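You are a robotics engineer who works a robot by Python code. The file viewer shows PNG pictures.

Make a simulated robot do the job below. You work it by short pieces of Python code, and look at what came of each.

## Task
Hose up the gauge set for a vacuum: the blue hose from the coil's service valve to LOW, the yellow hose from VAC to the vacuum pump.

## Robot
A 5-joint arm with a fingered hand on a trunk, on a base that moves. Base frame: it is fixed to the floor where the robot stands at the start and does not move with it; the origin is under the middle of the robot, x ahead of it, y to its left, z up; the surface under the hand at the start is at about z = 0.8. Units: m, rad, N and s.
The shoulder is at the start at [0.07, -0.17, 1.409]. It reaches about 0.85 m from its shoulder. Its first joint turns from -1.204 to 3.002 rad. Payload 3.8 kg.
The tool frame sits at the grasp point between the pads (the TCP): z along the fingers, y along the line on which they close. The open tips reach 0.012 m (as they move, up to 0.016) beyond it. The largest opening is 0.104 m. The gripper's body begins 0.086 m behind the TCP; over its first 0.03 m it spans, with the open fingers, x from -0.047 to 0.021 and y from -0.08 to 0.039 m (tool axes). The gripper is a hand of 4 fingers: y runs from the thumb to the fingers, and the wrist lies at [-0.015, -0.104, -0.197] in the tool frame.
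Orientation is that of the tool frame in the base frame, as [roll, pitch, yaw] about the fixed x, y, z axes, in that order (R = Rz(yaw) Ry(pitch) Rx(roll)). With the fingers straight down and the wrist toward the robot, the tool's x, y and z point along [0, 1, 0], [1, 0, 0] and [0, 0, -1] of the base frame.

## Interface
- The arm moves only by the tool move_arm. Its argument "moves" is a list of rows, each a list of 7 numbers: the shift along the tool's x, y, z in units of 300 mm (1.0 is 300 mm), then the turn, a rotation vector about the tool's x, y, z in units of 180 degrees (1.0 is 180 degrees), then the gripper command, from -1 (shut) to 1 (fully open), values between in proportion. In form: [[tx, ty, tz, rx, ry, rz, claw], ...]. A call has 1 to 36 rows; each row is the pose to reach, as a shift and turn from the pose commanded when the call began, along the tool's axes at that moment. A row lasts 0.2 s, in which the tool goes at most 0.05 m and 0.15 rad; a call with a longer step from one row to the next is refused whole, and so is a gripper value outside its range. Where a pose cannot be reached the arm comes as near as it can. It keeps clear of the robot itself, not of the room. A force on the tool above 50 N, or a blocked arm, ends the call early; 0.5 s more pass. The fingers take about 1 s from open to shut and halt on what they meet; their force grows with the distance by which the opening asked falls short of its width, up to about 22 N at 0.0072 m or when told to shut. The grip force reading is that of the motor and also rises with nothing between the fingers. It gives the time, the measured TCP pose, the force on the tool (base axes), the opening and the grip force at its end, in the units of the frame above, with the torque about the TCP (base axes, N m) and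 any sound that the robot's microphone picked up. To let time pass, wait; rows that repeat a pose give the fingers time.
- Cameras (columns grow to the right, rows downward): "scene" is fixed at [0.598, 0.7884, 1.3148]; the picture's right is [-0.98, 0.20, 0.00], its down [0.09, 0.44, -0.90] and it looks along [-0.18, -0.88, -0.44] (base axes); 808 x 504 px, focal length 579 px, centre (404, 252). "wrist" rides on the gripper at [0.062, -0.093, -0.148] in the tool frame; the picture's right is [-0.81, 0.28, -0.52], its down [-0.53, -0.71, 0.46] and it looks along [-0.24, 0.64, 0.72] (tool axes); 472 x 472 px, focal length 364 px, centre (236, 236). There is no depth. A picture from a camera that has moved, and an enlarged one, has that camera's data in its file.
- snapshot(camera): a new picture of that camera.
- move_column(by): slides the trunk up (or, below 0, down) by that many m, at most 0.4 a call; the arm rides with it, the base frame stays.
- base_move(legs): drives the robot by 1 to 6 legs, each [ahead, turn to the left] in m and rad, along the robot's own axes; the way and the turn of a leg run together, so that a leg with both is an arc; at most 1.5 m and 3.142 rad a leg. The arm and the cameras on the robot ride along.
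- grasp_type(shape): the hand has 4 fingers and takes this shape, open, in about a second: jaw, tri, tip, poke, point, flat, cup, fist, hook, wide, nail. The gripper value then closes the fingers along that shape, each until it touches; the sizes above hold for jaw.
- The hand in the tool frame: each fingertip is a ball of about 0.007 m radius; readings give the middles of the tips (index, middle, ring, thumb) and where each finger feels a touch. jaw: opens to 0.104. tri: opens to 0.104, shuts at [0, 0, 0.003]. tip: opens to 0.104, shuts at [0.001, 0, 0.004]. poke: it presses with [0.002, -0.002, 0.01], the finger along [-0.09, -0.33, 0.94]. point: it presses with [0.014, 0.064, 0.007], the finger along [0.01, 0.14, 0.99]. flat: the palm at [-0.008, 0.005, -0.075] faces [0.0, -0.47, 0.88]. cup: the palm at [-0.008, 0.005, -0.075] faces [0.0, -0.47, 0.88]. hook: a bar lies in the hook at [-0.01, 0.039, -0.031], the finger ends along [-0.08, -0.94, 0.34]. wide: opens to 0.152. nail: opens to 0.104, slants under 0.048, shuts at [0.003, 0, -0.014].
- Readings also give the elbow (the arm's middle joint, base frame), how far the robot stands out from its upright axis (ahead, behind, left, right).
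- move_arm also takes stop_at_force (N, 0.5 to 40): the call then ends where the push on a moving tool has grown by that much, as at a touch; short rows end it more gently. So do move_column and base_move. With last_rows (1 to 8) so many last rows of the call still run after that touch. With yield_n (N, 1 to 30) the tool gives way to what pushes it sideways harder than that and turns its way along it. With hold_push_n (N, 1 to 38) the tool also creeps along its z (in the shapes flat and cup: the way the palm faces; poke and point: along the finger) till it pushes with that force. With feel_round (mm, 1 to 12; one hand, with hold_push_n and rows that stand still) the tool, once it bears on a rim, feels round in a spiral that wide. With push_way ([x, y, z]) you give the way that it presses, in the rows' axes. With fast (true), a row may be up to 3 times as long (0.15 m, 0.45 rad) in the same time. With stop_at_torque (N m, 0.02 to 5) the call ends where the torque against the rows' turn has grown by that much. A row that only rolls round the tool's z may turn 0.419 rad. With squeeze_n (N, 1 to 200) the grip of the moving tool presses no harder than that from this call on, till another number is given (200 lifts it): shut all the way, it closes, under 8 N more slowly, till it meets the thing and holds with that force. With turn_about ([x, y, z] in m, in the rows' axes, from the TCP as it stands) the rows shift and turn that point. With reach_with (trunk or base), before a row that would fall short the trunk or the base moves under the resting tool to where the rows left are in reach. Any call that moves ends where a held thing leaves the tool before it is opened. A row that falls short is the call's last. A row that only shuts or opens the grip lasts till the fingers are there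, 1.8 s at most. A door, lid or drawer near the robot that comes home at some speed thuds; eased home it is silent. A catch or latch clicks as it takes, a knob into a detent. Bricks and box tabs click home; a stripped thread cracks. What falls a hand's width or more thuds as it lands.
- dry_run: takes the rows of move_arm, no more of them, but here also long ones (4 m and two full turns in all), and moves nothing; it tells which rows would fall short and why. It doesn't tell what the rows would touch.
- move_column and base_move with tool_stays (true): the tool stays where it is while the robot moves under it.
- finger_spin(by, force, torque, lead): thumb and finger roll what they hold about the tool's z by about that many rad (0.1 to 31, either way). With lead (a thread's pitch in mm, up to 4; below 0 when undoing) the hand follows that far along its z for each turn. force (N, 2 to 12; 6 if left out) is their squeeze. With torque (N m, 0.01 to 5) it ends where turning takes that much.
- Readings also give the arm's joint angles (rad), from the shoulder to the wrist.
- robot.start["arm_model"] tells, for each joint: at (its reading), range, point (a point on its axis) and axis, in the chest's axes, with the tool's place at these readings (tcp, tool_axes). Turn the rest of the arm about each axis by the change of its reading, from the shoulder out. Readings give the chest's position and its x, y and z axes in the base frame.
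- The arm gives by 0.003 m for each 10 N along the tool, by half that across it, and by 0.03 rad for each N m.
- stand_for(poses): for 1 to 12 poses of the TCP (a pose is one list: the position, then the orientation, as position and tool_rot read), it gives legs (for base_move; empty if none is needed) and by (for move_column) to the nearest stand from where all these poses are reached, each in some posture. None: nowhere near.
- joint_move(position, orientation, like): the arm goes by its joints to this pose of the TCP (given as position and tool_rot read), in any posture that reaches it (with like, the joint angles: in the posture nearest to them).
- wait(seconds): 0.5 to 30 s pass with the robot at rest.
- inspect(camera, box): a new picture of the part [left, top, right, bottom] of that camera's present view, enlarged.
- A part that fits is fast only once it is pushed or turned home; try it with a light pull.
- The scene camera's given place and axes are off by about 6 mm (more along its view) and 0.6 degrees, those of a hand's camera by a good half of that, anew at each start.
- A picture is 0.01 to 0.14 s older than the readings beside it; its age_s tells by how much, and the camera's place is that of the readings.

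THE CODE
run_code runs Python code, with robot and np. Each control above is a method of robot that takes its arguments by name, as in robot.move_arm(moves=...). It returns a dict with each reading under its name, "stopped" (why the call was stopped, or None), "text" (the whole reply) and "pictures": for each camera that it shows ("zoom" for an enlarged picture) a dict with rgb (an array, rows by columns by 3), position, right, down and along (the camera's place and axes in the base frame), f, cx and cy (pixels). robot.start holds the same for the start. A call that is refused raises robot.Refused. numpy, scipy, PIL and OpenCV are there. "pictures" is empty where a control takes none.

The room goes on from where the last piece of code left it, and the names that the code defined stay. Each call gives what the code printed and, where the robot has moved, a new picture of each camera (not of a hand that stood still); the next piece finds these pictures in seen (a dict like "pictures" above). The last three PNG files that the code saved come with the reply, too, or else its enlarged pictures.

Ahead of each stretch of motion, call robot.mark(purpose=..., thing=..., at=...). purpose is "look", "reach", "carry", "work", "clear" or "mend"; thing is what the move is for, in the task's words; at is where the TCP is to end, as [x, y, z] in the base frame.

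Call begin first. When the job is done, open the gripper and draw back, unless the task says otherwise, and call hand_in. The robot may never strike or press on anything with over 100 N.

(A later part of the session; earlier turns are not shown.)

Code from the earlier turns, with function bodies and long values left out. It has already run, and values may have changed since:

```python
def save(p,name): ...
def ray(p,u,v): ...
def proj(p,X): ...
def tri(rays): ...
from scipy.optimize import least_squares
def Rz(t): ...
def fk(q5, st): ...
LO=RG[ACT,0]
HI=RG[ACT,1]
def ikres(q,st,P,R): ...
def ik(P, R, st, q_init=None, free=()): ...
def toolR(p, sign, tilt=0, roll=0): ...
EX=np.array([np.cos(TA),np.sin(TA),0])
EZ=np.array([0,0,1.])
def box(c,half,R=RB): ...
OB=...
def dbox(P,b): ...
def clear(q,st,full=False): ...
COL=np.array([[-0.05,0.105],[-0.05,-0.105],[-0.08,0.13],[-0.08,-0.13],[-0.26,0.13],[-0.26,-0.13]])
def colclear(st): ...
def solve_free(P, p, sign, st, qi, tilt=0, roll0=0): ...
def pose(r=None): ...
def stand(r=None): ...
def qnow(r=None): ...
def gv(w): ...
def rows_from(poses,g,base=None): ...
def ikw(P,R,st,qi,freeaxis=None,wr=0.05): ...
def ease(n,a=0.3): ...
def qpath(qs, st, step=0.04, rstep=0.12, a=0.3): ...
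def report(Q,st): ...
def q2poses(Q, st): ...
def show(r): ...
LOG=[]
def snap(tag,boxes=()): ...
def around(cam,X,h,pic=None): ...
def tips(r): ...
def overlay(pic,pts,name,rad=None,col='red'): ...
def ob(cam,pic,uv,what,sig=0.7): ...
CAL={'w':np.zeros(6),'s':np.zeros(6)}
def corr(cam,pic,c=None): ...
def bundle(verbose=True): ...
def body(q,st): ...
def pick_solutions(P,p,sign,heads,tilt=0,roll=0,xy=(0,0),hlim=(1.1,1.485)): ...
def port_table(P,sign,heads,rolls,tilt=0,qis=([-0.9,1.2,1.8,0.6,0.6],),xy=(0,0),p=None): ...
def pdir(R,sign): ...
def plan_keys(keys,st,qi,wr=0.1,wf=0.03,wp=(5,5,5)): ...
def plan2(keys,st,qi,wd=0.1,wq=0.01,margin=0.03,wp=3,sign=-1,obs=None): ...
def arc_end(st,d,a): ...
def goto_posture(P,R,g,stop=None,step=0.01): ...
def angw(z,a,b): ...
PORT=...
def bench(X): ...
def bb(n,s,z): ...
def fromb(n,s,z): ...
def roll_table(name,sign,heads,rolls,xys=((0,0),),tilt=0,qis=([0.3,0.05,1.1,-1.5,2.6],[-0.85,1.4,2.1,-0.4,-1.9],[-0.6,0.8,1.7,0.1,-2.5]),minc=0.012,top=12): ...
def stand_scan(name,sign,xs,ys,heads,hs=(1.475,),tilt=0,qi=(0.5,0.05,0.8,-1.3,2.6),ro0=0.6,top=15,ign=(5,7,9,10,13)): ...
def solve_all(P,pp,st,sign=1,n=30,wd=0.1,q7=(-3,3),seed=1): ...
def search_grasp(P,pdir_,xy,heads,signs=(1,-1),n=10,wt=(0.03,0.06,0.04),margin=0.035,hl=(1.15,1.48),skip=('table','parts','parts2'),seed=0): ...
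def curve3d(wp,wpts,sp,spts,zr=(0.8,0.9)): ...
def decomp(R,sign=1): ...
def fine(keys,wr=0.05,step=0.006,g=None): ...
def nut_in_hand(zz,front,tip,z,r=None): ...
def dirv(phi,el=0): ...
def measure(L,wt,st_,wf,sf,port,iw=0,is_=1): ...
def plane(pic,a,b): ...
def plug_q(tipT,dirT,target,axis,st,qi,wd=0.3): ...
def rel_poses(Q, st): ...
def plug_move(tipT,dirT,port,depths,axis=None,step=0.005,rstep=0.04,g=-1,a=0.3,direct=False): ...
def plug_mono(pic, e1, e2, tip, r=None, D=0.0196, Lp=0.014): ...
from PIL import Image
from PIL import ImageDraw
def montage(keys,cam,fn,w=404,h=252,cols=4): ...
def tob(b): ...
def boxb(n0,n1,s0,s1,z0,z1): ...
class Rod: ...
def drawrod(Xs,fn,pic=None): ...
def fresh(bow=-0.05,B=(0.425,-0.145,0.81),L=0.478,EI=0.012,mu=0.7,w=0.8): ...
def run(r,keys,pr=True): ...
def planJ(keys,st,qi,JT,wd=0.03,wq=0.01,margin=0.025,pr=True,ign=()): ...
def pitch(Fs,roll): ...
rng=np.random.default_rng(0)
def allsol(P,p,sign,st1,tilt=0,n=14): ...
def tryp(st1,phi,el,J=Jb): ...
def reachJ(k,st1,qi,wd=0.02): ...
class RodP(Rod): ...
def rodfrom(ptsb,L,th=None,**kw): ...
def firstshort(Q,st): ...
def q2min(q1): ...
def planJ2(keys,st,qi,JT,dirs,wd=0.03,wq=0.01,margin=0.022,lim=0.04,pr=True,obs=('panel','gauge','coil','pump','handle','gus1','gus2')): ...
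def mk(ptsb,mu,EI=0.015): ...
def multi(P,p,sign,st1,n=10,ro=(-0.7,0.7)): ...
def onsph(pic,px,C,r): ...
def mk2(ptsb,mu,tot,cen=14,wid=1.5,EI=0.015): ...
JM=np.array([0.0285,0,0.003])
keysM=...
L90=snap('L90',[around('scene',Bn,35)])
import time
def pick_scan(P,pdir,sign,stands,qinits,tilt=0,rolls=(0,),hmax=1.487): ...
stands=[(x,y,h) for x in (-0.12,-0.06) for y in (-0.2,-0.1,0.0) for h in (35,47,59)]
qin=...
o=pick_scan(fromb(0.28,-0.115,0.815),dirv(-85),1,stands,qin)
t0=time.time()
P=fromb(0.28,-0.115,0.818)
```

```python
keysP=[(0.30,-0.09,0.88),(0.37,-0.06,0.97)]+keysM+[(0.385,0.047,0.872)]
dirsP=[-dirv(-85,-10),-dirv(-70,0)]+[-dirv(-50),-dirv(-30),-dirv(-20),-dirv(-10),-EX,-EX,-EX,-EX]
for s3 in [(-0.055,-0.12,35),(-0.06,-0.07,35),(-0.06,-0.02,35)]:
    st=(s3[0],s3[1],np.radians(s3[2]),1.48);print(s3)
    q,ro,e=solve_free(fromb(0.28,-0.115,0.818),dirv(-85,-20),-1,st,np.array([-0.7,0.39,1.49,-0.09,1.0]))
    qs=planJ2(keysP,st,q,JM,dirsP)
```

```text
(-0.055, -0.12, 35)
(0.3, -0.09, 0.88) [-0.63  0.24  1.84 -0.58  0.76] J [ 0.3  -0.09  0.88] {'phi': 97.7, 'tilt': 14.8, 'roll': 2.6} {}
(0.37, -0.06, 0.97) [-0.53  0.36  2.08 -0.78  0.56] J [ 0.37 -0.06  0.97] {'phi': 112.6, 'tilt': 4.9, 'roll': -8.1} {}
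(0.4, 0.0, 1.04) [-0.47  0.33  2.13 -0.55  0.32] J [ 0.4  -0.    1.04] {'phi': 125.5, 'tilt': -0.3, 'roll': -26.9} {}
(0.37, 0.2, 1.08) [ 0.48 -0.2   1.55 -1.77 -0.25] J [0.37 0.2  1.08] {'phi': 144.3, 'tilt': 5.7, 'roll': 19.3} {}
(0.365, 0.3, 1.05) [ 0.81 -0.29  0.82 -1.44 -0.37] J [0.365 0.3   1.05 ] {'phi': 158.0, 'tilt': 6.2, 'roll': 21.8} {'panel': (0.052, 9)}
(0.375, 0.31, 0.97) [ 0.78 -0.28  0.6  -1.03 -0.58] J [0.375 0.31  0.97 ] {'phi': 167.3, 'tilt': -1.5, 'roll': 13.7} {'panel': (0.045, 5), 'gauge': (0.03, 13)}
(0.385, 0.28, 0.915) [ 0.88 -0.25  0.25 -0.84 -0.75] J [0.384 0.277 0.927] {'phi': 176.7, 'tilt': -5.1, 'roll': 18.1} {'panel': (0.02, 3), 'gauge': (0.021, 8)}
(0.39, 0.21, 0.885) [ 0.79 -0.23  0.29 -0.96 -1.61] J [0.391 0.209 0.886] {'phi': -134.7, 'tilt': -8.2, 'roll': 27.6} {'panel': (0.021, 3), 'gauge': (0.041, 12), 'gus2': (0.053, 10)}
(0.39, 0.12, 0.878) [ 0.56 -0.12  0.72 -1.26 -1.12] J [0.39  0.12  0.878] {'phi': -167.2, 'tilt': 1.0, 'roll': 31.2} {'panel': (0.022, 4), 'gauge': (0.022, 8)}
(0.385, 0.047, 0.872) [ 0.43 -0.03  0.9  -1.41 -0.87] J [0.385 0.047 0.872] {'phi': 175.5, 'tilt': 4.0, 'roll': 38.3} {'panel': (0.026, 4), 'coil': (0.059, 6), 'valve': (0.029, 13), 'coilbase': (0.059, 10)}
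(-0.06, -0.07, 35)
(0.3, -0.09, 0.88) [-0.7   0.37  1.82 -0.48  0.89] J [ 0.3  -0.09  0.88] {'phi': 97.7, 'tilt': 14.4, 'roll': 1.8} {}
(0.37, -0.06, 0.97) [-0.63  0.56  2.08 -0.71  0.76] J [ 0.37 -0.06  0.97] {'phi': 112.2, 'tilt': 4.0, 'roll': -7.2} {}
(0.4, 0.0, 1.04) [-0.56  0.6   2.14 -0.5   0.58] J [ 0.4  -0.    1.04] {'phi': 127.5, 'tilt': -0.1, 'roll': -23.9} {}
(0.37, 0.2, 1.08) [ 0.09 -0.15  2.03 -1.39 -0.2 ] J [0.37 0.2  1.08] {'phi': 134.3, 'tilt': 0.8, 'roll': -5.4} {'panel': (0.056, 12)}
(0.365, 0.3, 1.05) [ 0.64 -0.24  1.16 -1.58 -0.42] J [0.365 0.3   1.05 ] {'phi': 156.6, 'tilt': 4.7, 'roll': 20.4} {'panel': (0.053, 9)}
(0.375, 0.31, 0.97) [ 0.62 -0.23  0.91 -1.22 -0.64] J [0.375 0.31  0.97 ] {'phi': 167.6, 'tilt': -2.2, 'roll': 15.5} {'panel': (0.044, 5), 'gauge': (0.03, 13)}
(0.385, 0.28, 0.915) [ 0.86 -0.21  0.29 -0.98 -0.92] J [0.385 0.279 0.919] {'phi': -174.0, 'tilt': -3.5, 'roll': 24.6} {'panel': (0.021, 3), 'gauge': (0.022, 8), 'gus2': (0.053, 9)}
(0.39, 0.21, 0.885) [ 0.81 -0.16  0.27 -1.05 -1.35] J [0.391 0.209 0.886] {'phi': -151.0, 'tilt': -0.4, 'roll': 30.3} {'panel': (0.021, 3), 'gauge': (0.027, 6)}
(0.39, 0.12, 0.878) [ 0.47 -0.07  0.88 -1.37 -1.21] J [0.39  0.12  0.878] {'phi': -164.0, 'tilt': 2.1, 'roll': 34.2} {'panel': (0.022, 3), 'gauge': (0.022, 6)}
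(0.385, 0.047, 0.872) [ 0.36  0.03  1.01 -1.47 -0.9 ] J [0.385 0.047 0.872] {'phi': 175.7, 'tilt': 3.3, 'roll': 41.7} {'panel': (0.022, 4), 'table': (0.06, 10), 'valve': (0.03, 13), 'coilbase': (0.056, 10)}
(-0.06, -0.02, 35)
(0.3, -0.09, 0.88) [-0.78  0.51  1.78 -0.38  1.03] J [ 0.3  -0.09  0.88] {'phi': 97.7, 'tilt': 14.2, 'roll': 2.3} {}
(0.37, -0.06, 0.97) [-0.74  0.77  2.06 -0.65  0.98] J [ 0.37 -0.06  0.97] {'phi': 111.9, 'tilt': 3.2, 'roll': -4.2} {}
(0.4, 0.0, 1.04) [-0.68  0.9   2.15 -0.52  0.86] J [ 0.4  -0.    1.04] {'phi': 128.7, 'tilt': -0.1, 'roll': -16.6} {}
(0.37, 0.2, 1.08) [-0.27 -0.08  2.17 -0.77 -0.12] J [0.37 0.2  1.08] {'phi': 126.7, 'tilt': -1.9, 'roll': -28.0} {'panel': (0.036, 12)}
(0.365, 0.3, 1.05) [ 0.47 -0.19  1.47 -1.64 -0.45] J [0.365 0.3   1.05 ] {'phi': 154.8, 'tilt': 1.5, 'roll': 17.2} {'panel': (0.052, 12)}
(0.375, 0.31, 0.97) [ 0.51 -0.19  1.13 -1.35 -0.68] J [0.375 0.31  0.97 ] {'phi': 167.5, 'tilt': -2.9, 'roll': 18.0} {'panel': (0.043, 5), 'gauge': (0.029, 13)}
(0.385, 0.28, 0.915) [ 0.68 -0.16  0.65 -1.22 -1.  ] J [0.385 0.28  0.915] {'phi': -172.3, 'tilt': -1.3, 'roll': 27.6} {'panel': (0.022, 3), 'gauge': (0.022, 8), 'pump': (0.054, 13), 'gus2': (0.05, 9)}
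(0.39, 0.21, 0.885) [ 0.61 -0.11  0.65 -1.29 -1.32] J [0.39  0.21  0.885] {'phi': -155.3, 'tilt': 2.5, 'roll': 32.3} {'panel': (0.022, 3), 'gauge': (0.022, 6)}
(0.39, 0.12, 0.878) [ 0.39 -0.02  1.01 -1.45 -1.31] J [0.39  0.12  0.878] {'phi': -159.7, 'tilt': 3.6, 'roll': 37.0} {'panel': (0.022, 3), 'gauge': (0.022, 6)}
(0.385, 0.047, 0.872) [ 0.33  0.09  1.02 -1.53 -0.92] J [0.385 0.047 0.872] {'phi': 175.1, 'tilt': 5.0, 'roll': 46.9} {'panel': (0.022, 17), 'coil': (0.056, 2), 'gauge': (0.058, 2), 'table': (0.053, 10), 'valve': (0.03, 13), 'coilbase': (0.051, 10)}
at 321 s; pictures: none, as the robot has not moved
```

```python
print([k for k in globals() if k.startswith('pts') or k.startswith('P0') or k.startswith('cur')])
s=corr('s',L90['s'])
# present hose from the scene picture
hp=[(0.403,0.311,0.8705),(0.402,0.25,0.855),(0.403,0.18,0.835),(0.405,0.11,0.815),(0.40,0.04,0.807),(0.385,-0.01,0.807),(0.355,-0.04,0.807),(0.315,-0.065,0.812),(0.283,-0.085,0.825)]
for p in hp: print(p,proj(s,fromb(*p)).round(0))
t0=time.time()
r=mk2(hp,0.5,60)
Xs,out=run(r,[(0.30,-0.09,0.88),(0.37,-0.06,0.97)]+keysM+[(0.385,0.047,0.872),(0.403,0.047,0.8705)])
drawrod(Xs[1::2]+[Xs[-1]],'rod.png',s);print(time.time()-t0)
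```

```text
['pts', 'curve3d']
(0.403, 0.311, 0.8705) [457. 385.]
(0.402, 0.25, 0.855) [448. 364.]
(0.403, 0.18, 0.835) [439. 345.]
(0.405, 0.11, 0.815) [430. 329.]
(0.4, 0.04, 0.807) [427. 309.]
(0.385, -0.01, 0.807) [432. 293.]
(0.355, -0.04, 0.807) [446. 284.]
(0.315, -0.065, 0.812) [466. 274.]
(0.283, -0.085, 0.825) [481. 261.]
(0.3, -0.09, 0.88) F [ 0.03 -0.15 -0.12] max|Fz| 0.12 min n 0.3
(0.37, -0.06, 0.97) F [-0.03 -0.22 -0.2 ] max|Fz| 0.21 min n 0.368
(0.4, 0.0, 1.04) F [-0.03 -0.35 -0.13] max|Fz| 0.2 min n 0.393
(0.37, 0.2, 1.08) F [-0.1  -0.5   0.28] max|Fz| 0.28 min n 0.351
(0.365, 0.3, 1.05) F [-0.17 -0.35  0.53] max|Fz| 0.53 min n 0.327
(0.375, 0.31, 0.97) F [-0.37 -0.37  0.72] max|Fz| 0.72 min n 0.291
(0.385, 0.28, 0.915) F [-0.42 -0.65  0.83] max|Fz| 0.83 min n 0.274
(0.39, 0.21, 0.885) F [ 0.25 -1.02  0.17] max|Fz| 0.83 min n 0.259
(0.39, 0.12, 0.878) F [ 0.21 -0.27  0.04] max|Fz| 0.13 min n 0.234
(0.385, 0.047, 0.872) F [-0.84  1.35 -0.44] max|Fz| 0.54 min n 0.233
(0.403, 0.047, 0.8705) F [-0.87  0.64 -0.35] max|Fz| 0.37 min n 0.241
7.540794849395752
at 321 s; pictures: rod.png
```

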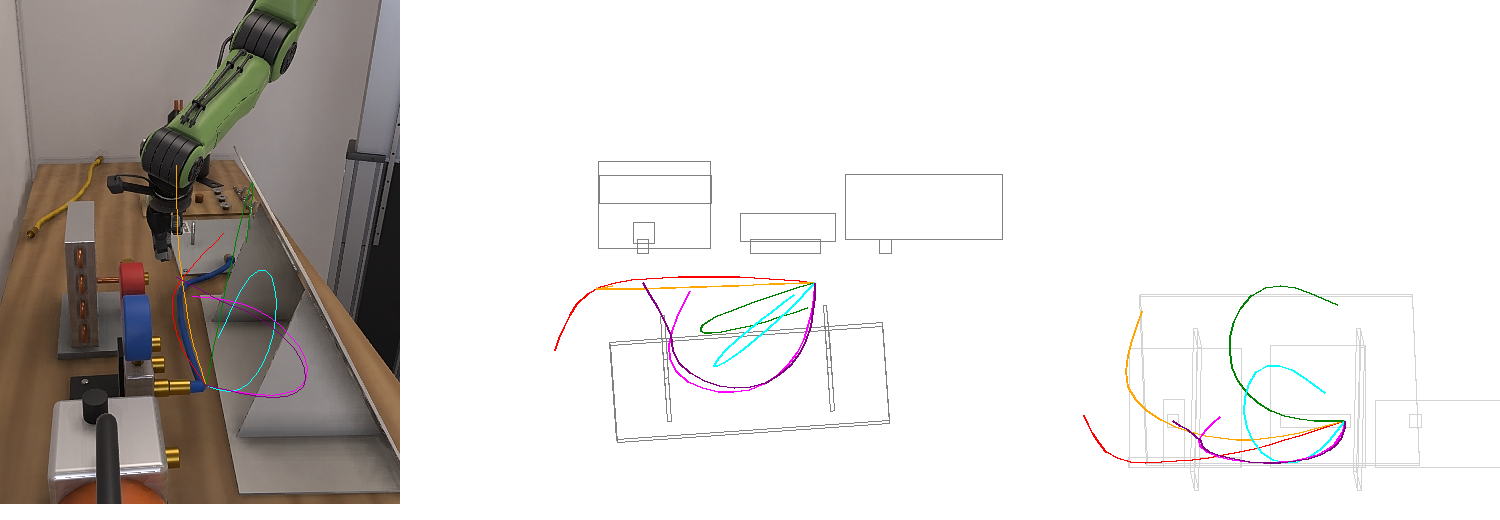

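```python
print(COL)
for s3 in [(-0.112,-0.183,59),(-0.112,-0.183,70),(-0.112,-0.183,80),(-0.08,-0.09,70),(-0.07,-0.06,65),(-0.04,-0.06,59),(-0.06,-0.03,50)]:
    print(s3,round(colclear((s3[0],s3[1],np.radians(s3[2]))),3))
st0=stand()
for legs in ([(0.04,0.30),(0.125,-0.72)],[(0.05,0.35),(0.115,-0.77)],[(0.03,0.35),(0.13,-0.77)],[(0.0,0.2),(0.16,-0.62)],[(0.08,0.35),(0.08,-0.77)]):
    s_=st0[:3];cm=9
    for d,a in legs:
        for f in np.linspace(0,1,6): cm=min(cm,colclear(arc_end(s_,d*f,a*f)))
        s_=arc_end(s_,d,a)
    print(legs,s_[:2].round(3),np.degrees(s_[2]).round(1),round(cm,3))
```

```text
[[-0.05   0.105]
 [-0.05  -0.105]
 [-0.08   0.13 ]
 [-0.08  -0.13 ]
 [-0.26   0.13 ]
 [-0.26  -0.13 ]]
(-0.112, -0.183, 59) 0.123
(-0.112, -0.183, 70) 0.101
(-0.112, -0.183, 80) 0.083
(-0.08, -0.09, 70) 0.078
(-0.07, -0.06, 65) 0.081
(-0.04, -0.06, 59) 0.064
(-0.06, -0.03, 50) 0.108
[(0.04, 0.3), (0.125, -0.72)] [-0.028 -0.045] 34.9 0.078
[(0.05, 0.35), (0.115, -0.77)] [-0.033 -0.042] 34.9 0.072
[(0.03, 0.35), (0.13, -0.77)] [-0.032 -0.049] 34.9 0.077
[(0.0, 0.2), (0.16, -0.62)] [-0.017 -0.058] 34.9 0.094
[(0.08, 0.35), (0.08, -0.77)] [-0.041 -0.043] 34.9 0.064
at 321 s; pictures: none, as the robot has not moved
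```

```python
st0=stand()
for d,hd in [(0.13,35),(0.15,35),(0.15,30),(0.14,40)]:
    s_=arc_end(st0[:3],d,0);st=(s_[0],s_[1],np.radians(hd),1.48);print(d,hd,np.round(st,3))
    q,ro,e=solve_free(fromb(0.28,-0.115,0.818),dirv(-85,-20),-1,st,np.array([-0.7,0.39,1.49,-0.09,1.0]));print(' pick',q.round(2),np.degrees(ro).round(1),clear(q,st,True))
    qs=planJ2(keysP,st,q,JM,dirsP,pr=False)
    for k,q in list(zip(keysP,qs[1:]))[4:]:
        p,r,_=fk(q,st);print('  ',q.round(2),bench(p+r@JM).round(3),[float(v) for v in decomp(r).values()],{k:v for k,v in clear(q,st,True).items() if v[0]<0.03})
    for dd in (0.034,0.0125):
        q,ro,e=solve_free(PORT['SV']-EX*dd,EX,-1,st,np.array([0.26,0.1,1.13,-1.47,-0.89]),0,0.7)
        print('  SV',q.round(2),np.degrees(ro).round(),{k:v for k,v in clear(q,st,True).items() if v[0]<0.035})
```

```text
0.13 35 [-0.045 -0.071  0.611  1.48 ]
 pick [-0.67  0.24  1.55 -0.19  0.86] 1.5 {'table': (0.035, 13), 'stud': (0.031, 8), 'stud3': (0.041, 12)}
   [ 0.68 -0.25  1.07 -1.63 -0.39] [0.365 0.3   1.05 ] [156.5, 7.3, 25.3] {}
   [ 0.66 -0.25  0.83 -1.26 -0.62] [0.375 0.31  0.97 ] [168.1, 0.9, 19.1] {'gauge': (0.026, 13)}
   [ 0.83 -0.22  0.34 -1.02 -0.94] [0.385 0.28  0.917] [-172.5, -2.2, 24.7] {'panel': (0.022, 3), 'gauge': (0.022, 8)}
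   [ 0.71 -0.17  0.46 -1.15 -1.27] [0.39  0.21  0.885] [-155.9, 0.7, 29.4] {'panel': (0.022, 3), 'gauge': (0.022, 6)}
   [ 0.42 -0.08  0.97 -1.39 -1.16] [0.39  0.119 0.878] [-166.6, 1.8, 33.4] {'panel': (0.022, 3), 'gauge': (0.022, 6)}
   [ 0.31  0.02  1.09 -1.49 -0.89] [0.385 0.047 0.872] [175.5, 3.2, 40.8] {'panel': (0.022, 4)}
  SV [ 0.26  0.02  1.17 -1.45 -0.86] 39.0 {'panel': (0.013, 4), 'valve': (0.026, 13)}
  SV [ 0.33  0.04  1.07 -1.43 -0.87] 40.0 {'panel': (0.027, 17), 'valve': (0.019, 13)}
0.15 35 [-0.035 -0.054  0.611  1.48 ]
 pick [-0.71  0.27  1.55 -0.15  0.88] 1.9 {'table': (0.035, 13), 'stud': (0.031, 8), 'stud3': (0.042, 12)}
   [ 0.66 -0.24  1.11 -1.7  -0.39] [0.365 0.3   1.05 ] [155.9, 8.5, 28.4] {}
   [ 0.64 -0.24  0.88 -1.35 -0.62] [0.375 0.31  0.97 ] [168.3, 2.9, 22.1] {'gauge': (0.023, 13)}
   [ 0.66 -0.22  0.65 -1.18 -0.98] [0.385 0.28  0.915] [-171.9, -1.6, 24.1] {'panel': (0.022, 3), 'gauge': (0.022, 8)}
   [ 0.56 -0.17  0.74 -1.27 -1.29] [0.39  0.21  0.885] [-156.0, 0.3, 28.7] {'panel': (0.022, 3), 'gauge': (0.022, 6)}
   [ 0.35 -0.07  1.08 -1.43 -1.19] [0.39  0.119 0.878] [-165.2, 1.9, 33.7] {'panel': (0.022, 3), 'gauge': (0.022, 6)}
   [ 0.3   0.03  1.09 -1.54 -0.89] [0.385 0.047 0.872] [174.8, 5.6, 43.6] {'panel': (0.022, 17), 'valve': (0.029, 13)}
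  SV [ 0.2   0.04  1.24 -1.48 -0.87] 40.0 {'panel': (0.013, 4), 'valve': (0.027, 13)}
  SV [ 0.27  0.06  1.14 -1.46 -0.87] 41.0 {'panel': (0.022, 17), 'valve': (0.019, 13)}
0.15 30 [-0.035 -0.054  0.524  1.48 ]
 pick [-0.67  0.22  1.52 -0.09  0.77] -2.6 {'table': (0.035, 12), 'stud': (0.033, 8), 'stud3': (0.039, 12)}
   [ 0.89 -0.31  0.62 -1.61 -0.35] [0.365 0.3   1.05 ] [154.4, 12.0, 36.8] {}
   [ 0.88 -0.31  0.38 -1.19 -0.64] [0.375 0.31  0.97 ] [170.2, 5.7, 26.1] {'gauge': (0.022, 13)}
   [ 0.79 -0.28  0.37 -1.04 -1.02] [0.385 0.28  0.915] [-170.9, -0.9, 23.2] {'panel': (0.024, 3), 'gauge': (0.022, 8)}
   [ 0.59 -0.23  0.66 -1.21 -1.35] [0.389 0.21  0.885] [-155.7, -0.7, 25.8] {'panel': (0.024, 3), 'gauge': (0.022, 6)}
   [ 0.36 -0.13  1.06 -1.39 -1.22] [0.39  0.12  0.878] [-167.4, 0.6, 30.0] {'panel': (0.022, 4), 'gauge': (0.022, 8)}
   [ 0.3  -0.03  1.11 -1.49 -0.96] [0.385 0.047 0.872] [175.3, 4.7, 38.5] {'panel': (0.022, 17), 'valve': (0.029, 13)}
  SV [ 0.22 -0.02  1.23 -1.44 -0.94] 36.0 {'panel': (0.014, 4), 'valve': (0.026, 13)}
  SV [ 0.29 -0.    1.13 -1.42 -0.95] 37.0 {'panel': (0.023, 17), 'valve': (0.018, 13)}
0.14 40 [-0.04  -0.063  0.698  1.48 ]
 pick [-0.73  0.3   1.56 -0.2   0.98] 5.4 {'table': (0.034, 13), 'stud': (0.029, 8), 'stud3': (0.044, 12)}
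   [ 0.45 -0.19  1.5  -1.59 -0.39] [0.365 0.3   1.05 ] [155.6, 1.4, 14.4] {}
   [ 0.49 -0.18  1.15 -1.32 -0.6 ] [0.375 0.31  0.97 ] [167.4, -3.1, 16.1] {}
   [ 0.69 -0.15  0.62 -1.2  -0.92] [0.385 0.28  0.915] [-172.3, -1.4, 27.4] {'panel': (0.022, 3), 'gauge': (0.022, 8)}
   [ 0.63 -0.11  0.62 -1.27 -1.24] [0.39  0.21  0.885] [-155.3, 2.7, 32.6] {'panel': (0.022, 3), 'gauge': (0.022, 6)}
   [ 0.37 -0.02  1.03 -1.46 -1.22] [0.39  0.12  0.878] [-159.7, 3.6, 37.0] {'panel': (0.022, 3), 'gauge': (0.022, 6)}
   [ 0.3   0.08  1.06 -1.55 -0.83] [0.385 0.047 0.872] [175.2, 4.9, 47.3] {'panel': (0.022, 17)}
  SV [ 0.22  0.09  1.2  -1.51 -0.79] 44.0 {'panel': (0.012, 4), 'valve': (0.027, 13)}
  SV [ 0.29  0.11  1.1  -1.48 -0.81] 45.0 {'panel': (0.024, 17), 'valve': (0.02, 13)}
at 321 s; pictures: none, as the robot has not moved
```

```python
st0=stand();legs=[(0.105,0.0),(0.03,np.radians(-22))]
def drive_path(st0,legs,n=8):
    out=[];s_=st0[:3]
    for d,a in legs:
        for f in np.linspace(0,1,n): out.append(np.r_[arc_end(s_,d*f,a*f),st0[3]])
        s_=arc_end(s_,d,a)
    return out
DP=drive_path(st0,legs);stF=DP[-1];print(stF)
Bn=fromb(0.28,-0.115,0.818)
qg,ro,e=solve_free(Bn,dirv(-85,-20),-1,stF,np.array([-0.7,0.39,1.49,-0.09,1.0]))
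pg,Rg,_=fk(qg,stF)
qp,ro,e=solve_free(Bn-Rg[:,2]*0.085,dirv(-85,-20),-1,stF,qg);print(qg.round(2),qp.round(2),np.degrees(ro))
def minclear(qs,sts):
    m={}
    for q in qs:
      for s in sts:
        for k,v in clear(q,s,True).items():
            if k not in m or v<m[k]: m[k]=v
    return m
for dl in (0,0.1,0.2,0.3):
    q=qp-np.array([dl,0,0,0,0]);print(dl,bench(fk(q,st0)[0]).round(3),bench(fk(q,stF)[0]).round(3),minclear([q],DP))
```

```text
[-0.0382 -0.0706  0.6449  1.4837]
[-0.69  0.25  1.54 -0.19  0.89] [-0.88  0.47  1.89 -0.37  1.11] 5.762210818257234
0 [ 0.23  -0.136  0.898] [ 0.29  -0.143  0.898] {'panel': (0.042, 7)}
0.1 [ 0.205 -0.19   0.889] [ 0.247 -0.183  0.889] {'stud': (0.055, 10)}
0.2 [ 0.179 -0.244  0.886] [ 0.203 -0.223  0.886] {'stud2': (0.059, 13)}
0.3 [ 0.154 -0.298  0.889] [ 0.159 -0.264  0.889] {'stud2': (0.041, 10)}
at 321 s; pictures: none, as the robot has not moved
```

```python
qA=qp+np.array([-0.04,0.0,0.04,0,0])
st=stand()
qmid,_,_=None,None,None
for w in (0,):
    Q=qpath([qnow(),qA],st,step=0.035,rstep=0.12)
    report(Q,st);print([tuple(bench(fk(q,st)[0]).round(3)) for q in Q[::2]])
print(minclear([qA],DP),bench(fk(qA,stF)[0]))
print(robot.dry_run(moves=rows_from(rel_poses(Q,st),gv(0.05)))['text'])
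```

```text
25 rows; end [ 0.2019 -0.1634  0.9059] [-0.92  0.47  1.93 -0.37  1.11] {'panel': (0.009, 19), 'coil': (0.032, 3), 'valve': (0.038, 12), 'table': (0.023, 10), 'stud': (0.033, 13), 'stud3': (0.057, 12)}
[(np.float64(0.422), np.float64(-0.027), np.float64(0.873)), (np.float64(0.423), np.float64(-0.035), np.float64(0.86)), (np.float64(0.422), np.float64(-0.048), np.float64(0.842)), (np.float64(0.417), np.float64(-0.063), np.float64(0.825)), (np.float64(0.406), np.float64(-0.078), np.float64(0.814)), (np.float64(0.391), np.float64(-0.092), np.float64(0.81)), (np.float64(0.37), np.float64(-0.103), np.float64(0.812)), (np.float64(0.345), np.float64(-0.114), np.float64(0.82)), (np.float64(0.315), np.float64(-0.123), np.float64(0.835)), (np.float64(0.281), np.float64(-0.132), np.float64(0.855)), (np.float64(0.25), np.float64(-0.137), np.float64(0.878)), (np.float64(0.229), np.float64(-0.141), np.float64(0.896)), (np.float64(0.217), np.float64(-0.142), np.float64(0.906))]
{'panel': (0.039, 7)} [ 0.2762 -0.1433  0.9059]
every row is in reach
fingertips at the last pose, as now bent (base frame): [[0.202, -0.158, 0.902], [0.206, -0.172, 0.899], [0.226, -0.204, 0.958], [0.199, -0.167, 0.904]]
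at 321 s; pictures: scene, wrist
```

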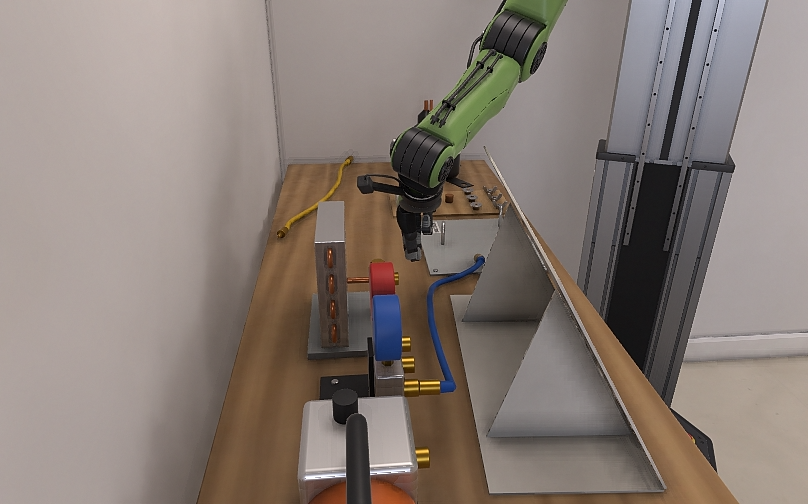

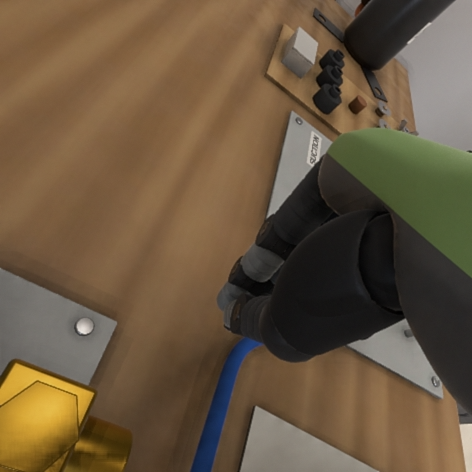

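```python
def via(qa,qb,st,Ps,fr,margin=0.045,obs=None):
    qs=[np.array(qa)]
    for P,f_ in zip(Ps,fr):
        qm=qa+(qb-qa)*f_
        def f(q):
            p,r,_=fk(q,st);B,rr=body(q,st)
            d=np.concatenate([dbox(B,b)-rr for k,b in OB.items() if (obs is None and k not in('table','floor')) or (obs and k in obs)])
            return np.r_[3*(p-P),0.05*(q-qm),4*np.maximum(margin-d,0),5*max(q2min(q[0])+0.03-q[1],0)]
        q=least_squares(f,np.clip(qm,LO+0.051,HI-0.051),bounds=(LO+0.05,HI-0.05)).x;qs.append(q)
    return qs+[np.array(qb)]
qs=via(qnow(),qA,st,[fromb(0.405,-0.085,0.895),fromb(0.35,-0.135,0.912),fromb(0.28,-0.15,0.912)],[0.25,0.5,0.75])
print(np.round(qs,2))
Q=qpath(qs,st,step=0.035,rstep=0.12);report(Q,st);print(np.array([bench(fk(q,st)[0]) for q in Q[::2]]).round(3))
g=np.interp(np.arange(len(Q)),[0,3,len(Q)-1],[-1,-1,gv(0.05)])
rows=rows_from(rel_poses(Q,st),g);print(robot.dry_run(moves=rows)['text'])
```

```text
[[ 0.37  0.33  0.83 -1.78  2.54]
 [ 0.14  0.42  1.18 -1.87  1.76]
 [-0.57  0.56  1.91 -1.28  1.8 ]
 [-0.84  0.6   1.97 -0.75  1.47]
 [-0.92  0.47  1.93 -0.37  1.11]]
27 rows; end [ 0.2019 -0.1634  0.9059] [-0.92  0.47  1.93 -0.37  1.11] {'panel': (0.025, 4), 'coil': (0.035, 3), 'valve': (0.037, 12)}
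[[ 0.421 -0.026  0.877]
 [ 0.42  -0.029  0.881]
 [ 0.417 -0.035  0.885]
 [ 0.412 -0.048  0.89 ]
 [ 0.409 -0.071  0.895]
 [ 0.411 -0.111  0.899]
 [ 0.4   -0.122  0.903]
 [ 0.372 -0.127  0.91 ]
 [ 0.334 -0.143  0.909]
 [ 0.306 -0.151  0.908]
 [ 0.282 -0.15   0.911]
 [ 0.256 -0.147  0.911]
 [ 0.23  -0.145  0.908]
 [ 0.217 -0.142  0.906]]
every row is in reach
fingertips at the last pose, as now bent (base frame): [[0.202, -0.158, 0.902], [0.206, -0.172, 0.899], [0.226, -0.204, 0.958], [0.199, -0.167, 0.904]]
at 321 s; pictures: scene, wrist
```

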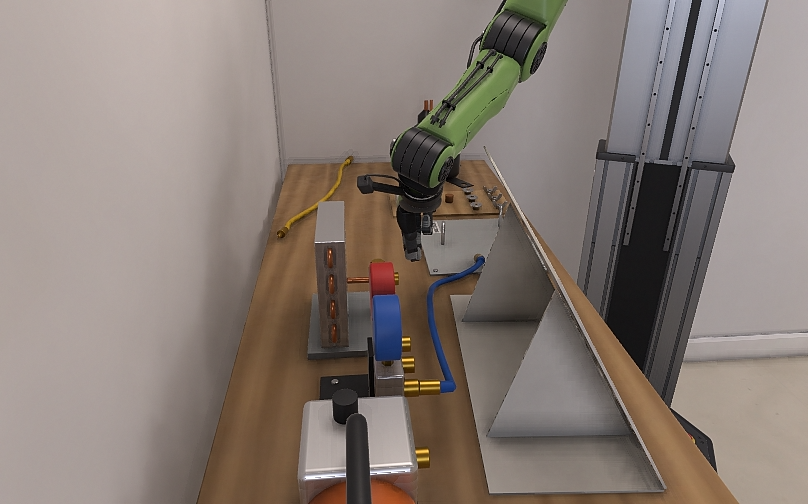

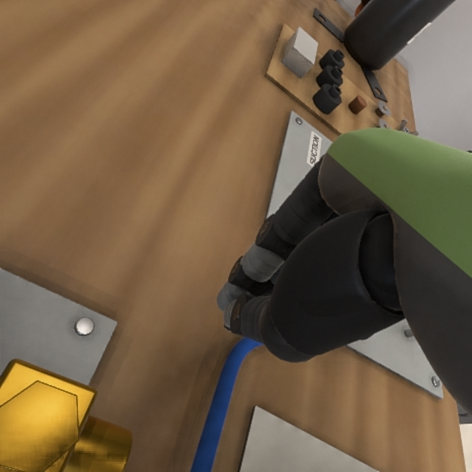

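```python
from scipy.sparse import lil_matrix
def trajopt(qs,st,N=12,margin=0.04,zmin=None,extra=None,skip=('floor',),wq=0.15,wp=1.0,tabm=None,nfev=40):
    from scipy.interpolate import PchipInterpolator
    qs=np.array(qs,float);d=np.r_[0,np.cumsum(np.linalg.norm(np.diff(qs,axis=0),axis=1)+1e-6)]
    Q0=PchipInterpolator(d,qs)(np.linspace(0,d[-1],N+2));qa,qb=qs[0],qs[-1]
    keys=[k for k in OB if k not in skip]
    def dist(q):
        B,rr=body(q,st);return np.array([(dbox(B,OB[k])-rr).min() for k in keys])
    ma,mb=dist(qa),dist(qb);cache={}
    def node(i,q):
        key=(i,q.tobytes())
        if key not in cache:
            p,r,_=fk(q,st);u=i/(N+1)
            m=np.minimum(np.minimum(margin,ma+0.25*u),mb+0.25*(1-u))
            res=np.r_[6*np.maximum(m-dist(q),0),5*max(q2min(q[0])+0.03-q[1],0),max(0.3-q[2],0),0 if zmin is None else 6*max(zmin(u)-p[2],0),[] if extra is None else extra(u,q,p,r)]
            cache[key]=(p,res)
        return cache[key]
    pa,pb=fk(qa,st)[0],fk(qb,st)[0]
    def f(x):
        Q=np.vstack([qa,x.reshape(N,5),qb]);nd=[node(i,Q[i]) for i in range(1,N+1)];P=np.vstack([pa]+[n[0] for n in nd]+[pb])
        return np.r_[np.concatenate([n[1] for n in nd]),wq*np.diff(Q,axis=0).ravel(),wp*np.diff(P,axis=0).ravel(),2*wq*np.diff(Q,2,axis=0).ravel(),2*wp*np.diff(P,2,axis=0).ravel()]
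    lo=np.tile(LO+0.05,N);hi=np.tile(HI-0.05,N)
    r=least_squares(f,np.clip(Q0[1:-1].ravel(),lo+1e-4,hi-1e-4),bounds=(lo,hi),max_nfev=nfev)
    return np.vstack([qa,r.x.reshape(N,5),qb])
t0=time.time()
T=trajopt(qs,st,zmin=lambda u:min(0.874+0.2*u,0.9))
Q=qpath(T,st,step=0.035,rstep=0.13);report(Q,st);print(np.c_[np.array([bench(fk(q,st)[0]) for q in Q[::2]]).round(3),Q[::2].round(2)],time.time()-t0)
g=np.interp(np.arange(len(Q)),[0,3,len(Q)-1],[-1,-1,gv(0.05)])
rows=rows_from(rel_poses(Q,st),g);print(robot.dry_run(moves=rows)['text'])
```

```text
23 rows; end [ 0.2019 -0.1634  0.9059] [-0.92  0.47  1.93 -0.37  1.11] {'panel': (0.031, 18), 'coil': (0.039, 3), 'valve': (0.036, 12)}
[[ 0.425 -0.028  0.88   0.35   0.34   0.87  -1.78   2.52 ]
 [ 0.437 -0.037  0.889  0.28   0.37   1.01  -1.8    2.43 ]
 [ 0.448 -0.051  0.901  0.15   0.42   1.21  -1.77   2.31 ]
 [ 0.451 -0.067  0.908 -0.01   0.47   1.42  -1.67   2.18 ]
 [ 0.443 -0.081  0.91  -0.17   0.52   1.58  -1.53   2.06 ]
 [ 0.424 -0.094  0.909 -0.33   0.55   1.7   -1.36   1.95 ]
 [ 0.395 -0.104  0.907 -0.47   0.58   1.79  -1.19   1.82 ]
 [ 0.358 -0.112  0.903 -0.59   0.58   1.85  -1.01   1.67 ]
 [ 0.315 -0.121  0.902 -0.71   0.57   1.89  -0.81   1.5  ]
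 [ 0.271 -0.13   0.902 -0.81   0.54   1.92  -0.61   1.33 ]
 [ 0.236 -0.138  0.904 -0.88   0.5    1.92  -0.46   1.19 ]
 [ 0.217 -0.142  0.906 -0.92   0.47   1.93  -0.37   1.11 ]] 3.7767536640167236
every row is in reach
fingertips at the last pose, as now bent (base frame): [[0.202, -0.158, 0.902], [0.206, -0.172, 0.899], [0.226, -0.204, 0.958], [0.199, -0.167, 0.904]]
at 321 s; pictures: scene, wrist
```

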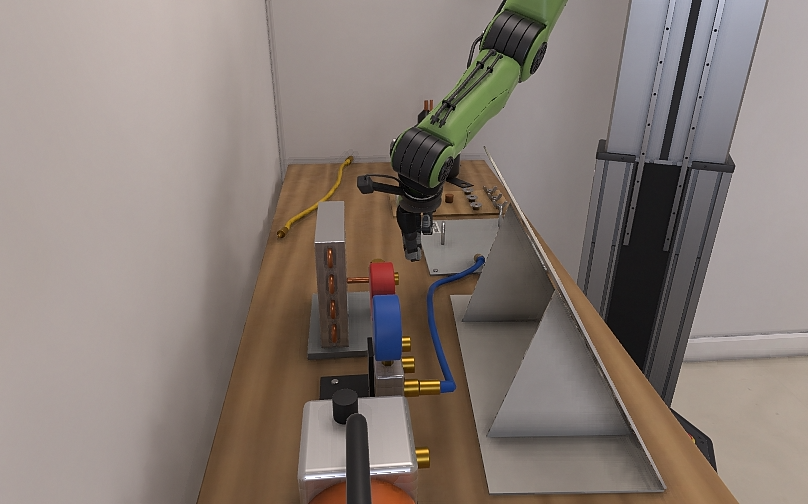

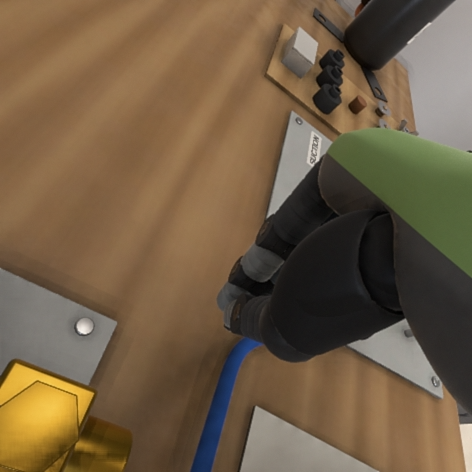

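```python
robot.mark(purpose='reach',thing='blue hose, free end',at=[float(v) for v in fk(qA,stF)[0]])
last=robot.move_arm(moves=rows);show(last)
L91=snap('L91',[around('wrist',Bn,70)])
print(minclear([qnow()],drive_path(stand(),legs)))
```

```text
{'t': 325.9, 'stopped': None, 'position': [0.2039, -0.1648, 0.904], 'tool_rot': [-3.027, -0.356, 2.049], 'force': [-0.5, -0.4, 0.4], 'moment': [0.0, 0.0, -0.04], 'gripper_width': 0.0495, 'gripper_force': 0.0, 'joint angles': [-0.922, 0.475, 0.0, 1.922, 0.0, -0.374, 1.119], 'chest position': [-0.1126, -0.1828, 1.4837], 'robot x, y, heading': [-0.1134, -0.1826, 1.026]}
fingertips: [[0.0086, 0.0314, 0.0043], [-0.0081, 0.0323, 0.0041], [-0.0255, -0.007, -0.0551], [-0.0003, -0.0327, 0.0025]]
joints allow a turn about the tool's z of: [0.0, 0.0]
{'panel': (0.041, 7)}
at 326 s; pictures: scene, wrist, z1.png
```

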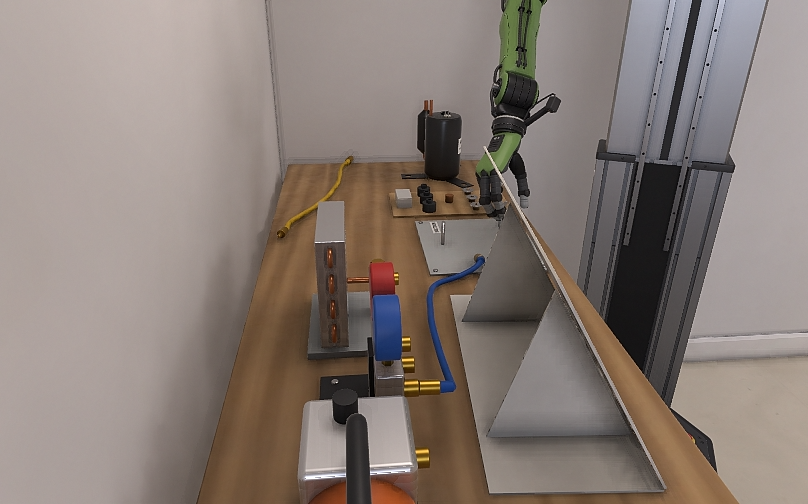

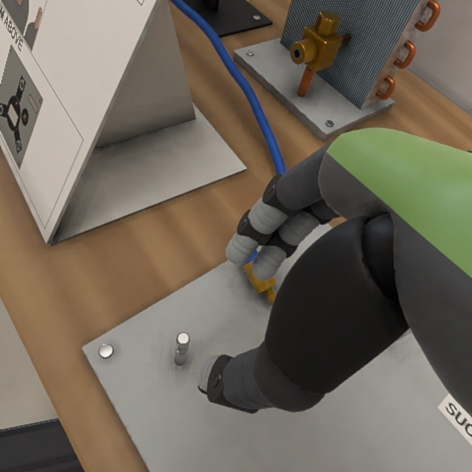

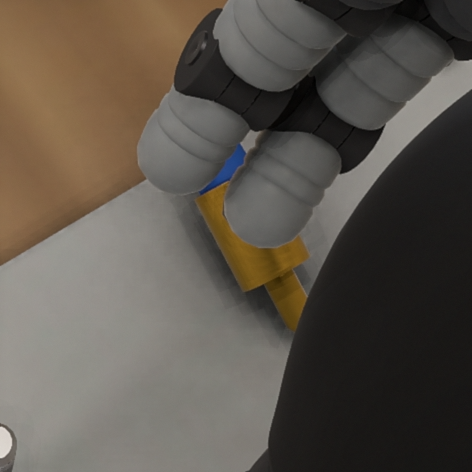

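```python
L92=snap('L92',[around('wrist',PORT['SV'],39)])
robot.mark(purpose='reach',thing='blue hose, free end',at=[float(v) for v in fk(qA,stF)[0]])
last=robot.base_move(legs=[[float(a),float(b)] for a,b in legs]);show(last);print(stand(),stF)
L93=snap('L93',[around('wrist',Bn,60),around('scene',Bn,42),around('wrist',PORT['SV'],39)])
save(L92['z'][0],'z2.png')
```

```text
{'t': 328.1, 'stopped': None, 'position': [0.2645, -0.1701, 0.9046], 'tool_rot': [-3.029, -0.357, 1.667], 'force': [-0.1, 0.5, 0.0], 'moment': [-0.01, -0.05, 0.0], 'gripper_width': 0.0494, 'gripper_force': 0.0, 'joint angles': [-0.922, 0.475, 0.0, 1.922, 0.0, -0.372, 1.122], 'chest position': [-0.0383, -0.0679, 1.4821], 'robot x, y, heading': [-0.0393, -0.0682, 0.645]}
fingertips: [[0.0086, 0.0314, 0.0043], [-0.0081, 0.0323, 0.0041], [-0.0255, -0.007, -0.0551], [-0.0003, -0.0327, 0.0025]]
[-0.0383 -0.0679  0.6474  1.4821] [-0.0382 -0.0706  0.6449  1.4837]
at 328 s; pictures: scene, wrist, z1.png, z3.png, z2.png
```

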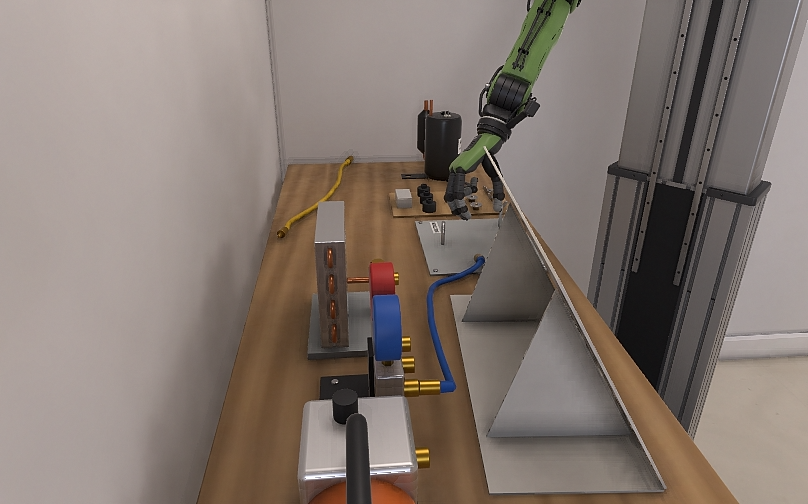

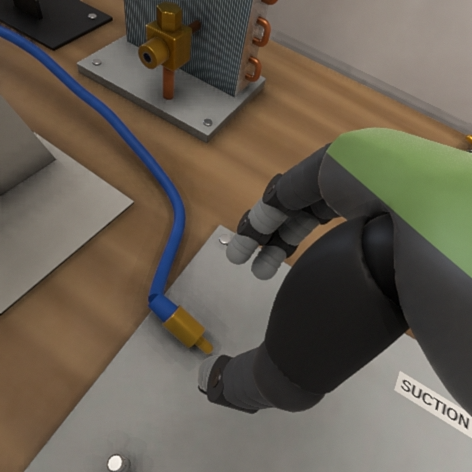

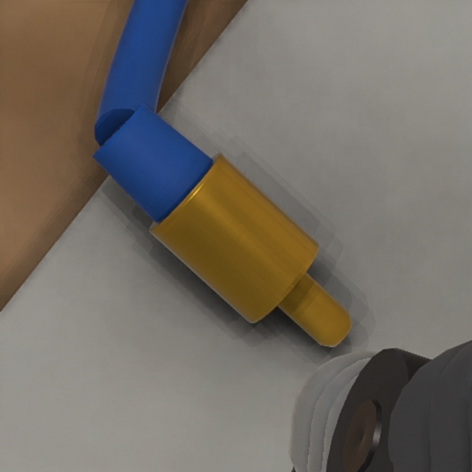

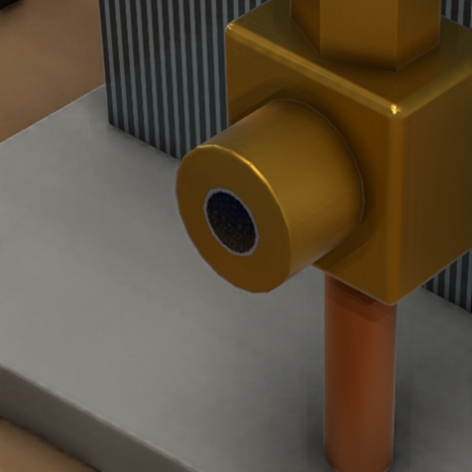

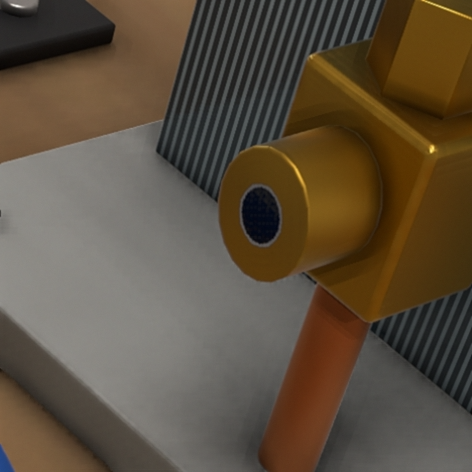

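```python
print(CAL)
def hole_px(pic,guess,rad):
    im=pic['rgb'].astype(float);H,W=im.shape[:2]
    # non-brass pixels (hole and its steel rim): blue not far below red
    m=((im[...,2]>0.62*im[...,0])|(im.sum(2)<70)).astype(np.uint8)
    m=cv2.morphologyEx(m,cv2.MORPH_CLOSE,np.ones((3,3),np.uint8))
    n,lab,stt,cen=cv2.connectedComponentsWithStats(m)
    best=None
    for i in range(1,n):
        if stt[i,4]>0.15*rad**2 and stt[i,4]<6*rad**2 and np.linalg.norm(cen[i]-guess)<3*rad:
            if best is None or np.linalg.norm(cen[i]-guess)<np.linalg.norm(cen[best]-guess): best=i
    if best is None: return None
    c=max(cv2.findContours((lab==best).astype(np.uint8),cv2.RETR_EXTERNAL,cv2.CHAIN_APPROX_NONE)[0],key=len)
    if len(c)<6: return None
    e=cv2.fitEllipse(c);return np.array(e[0])+0.5,e[1]
import cv2
obsSV=[]
for L in LOG:
    for pic in L['z']:
        if abs(pic['position'][0]-0.598)<0.01 and abs(pic['position'][1]-0.788)<0.01: continue
        c=corr('w',pic);r=PORT['SV']-c['position']
        if r@c['along']<0.05: continue
        uv=proj(c,PORT['SV'])
        if not(30<uv[0]<440 and 30<uv[1]<440): continue
        rad=0.004*c['f']/np.linalg.norm(r);h=hole_px(pic,uv,rad)
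        print(L['tag'],uv.round(1),round(rad,1),None if h is None else (h[0].round(1),np.round(np.array(h[1])/c['f']*np.linalg.norm(r)*1e3,1)),bench(c['position']).round(3))
        if h is not None: obsSV.append((L['tag'],pic,h[0]))
```

```text
{'w': array([-0.0036,  0.    ,  0.0073,  0.0009,  0.0066,  0.0085]), 's': array([-0.0022,  0.0001,  0.0005, -0.    , -0.0009,  0.0008])}
back1 [172.4 212. ] 13.5 (array([172.6, 212.2]), array([ 9.5, 11.7])) [-0.124 -0.304  1.15 ]
back1 [247.9 131.8] 4.3 (array([247.7, 132. ]), array([8.2, 9.6])) [-0.124 -0.304  1.15 ]
SV [285.4 285.7] 40.2 None [0.473 0.087 1.035]
67 [256.1 205.1] 9.8 None [0.541 0.037 1.207]
68 [181.8 197.8] 19.7 None [0.541 0.037 1.207]
71 [211.1 249.2] 5.8 None [ 0.509 -0.038  1.236]
L92 [245.5 217.4] 21.0 (array([260.8, 215.5]), array([ 7.9, 12. ])) [ 0.154 -0.178  1.067]
L93 [226.4 222.5] 23.8 (array([231.1, 222.1]), array([ 7.2, 12.6])) [ 0.205 -0.15   1.067]
at 328 s; pictures: none, as the robot has not moved
```

```python
w1=corr('w',L91['z'][0]);w2=corr('w',L93['z'][0]);s1=corr('s',L90['z'][0])
Fr,e=tri([ray(w1,277,273),ray(w2,288,288)]);print('front',bench(Fr),e)
Re,e=tri([ray(s1,427,270),ray(w2,184,190)]);print('rear',bench(Re),e)
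Jn,e=tri([ray(s1,438,281),ray(w2,117,131)]);print('joint',bench(Jn),e)
print('mono dist',0.0178/angw(w2,(257,324),(318,252)),np.linalg.norm(Fr-w2['position']),0.0178/angw(w2,(151,226),(217,154)),np.linalg.norm(Re-w2['position']))
def plug_wire(c,d):
    d=d/np.linalg.norm(d);a=np.cross(d,EZ);a/=np.linalg.norm(a);b=np.cross(d,a);th=np.linspace(0,2*np.pi,37)[:,None]
    return [c+d*x+r*(np.cos(th)*a+np.sin(th)*b) for x,r in [(0.01225,0.0089),(-0.01225,0.0089),(0.01225,0.0035),(0.0255,0.0033),(-0.0285,0.0072)]]
def overlay(pic,wires,fn,col='red',sc=2):
    im=Image.fromarray(pic['rgb']);im=im.resize((im.width*sc,im.height*sc),Image.LANCZOS);dr=ImageDraw.Draw(im)
    for w in wires: dr.line([tuple(proj(pic,x)*sc) for x in w],fill=col,width=1)
    if fn: im.save(fn)
    return im
d=(Fr-Jn)/np.linalg.norm(Fr-Jn);print(np.degrees(np.arctan2(d[1],d[0])),np.degrees(np.arcsin(d[2])),np.linalg.norm(Fr-Jn),np.linalg.norm(Fr-Re))
c=(Fr+Re)/2
overlay(w2,plug_wire(c,d),'o1.png');overlay(w1,plug_wire(c,d),'o2.png');overlay(s1,plug_wire(c,d),'o3.png',sc=1)
```

```text
front [ 0.2772 -0.1261  0.8243] [0.000555479453984421, 0.0005554794539844348]
rear [ 0.282  -0.1003  0.821 ] [0.000296996637395167, 0.0002969966373952749]
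joint [ 0.2828 -0.0852  0.8256] [0.00036374382582664, 0.0003637438258266217]
mono dist 0.29308329077774853 0.2540344613907918 0.28109204153704404 0.2621616937382966
-103.56459626810889 -1.8426652999312771 0.04131076557689578 0.026495194722488506
at 328 s; pictures: o1.png, o2.png, o3.png
```

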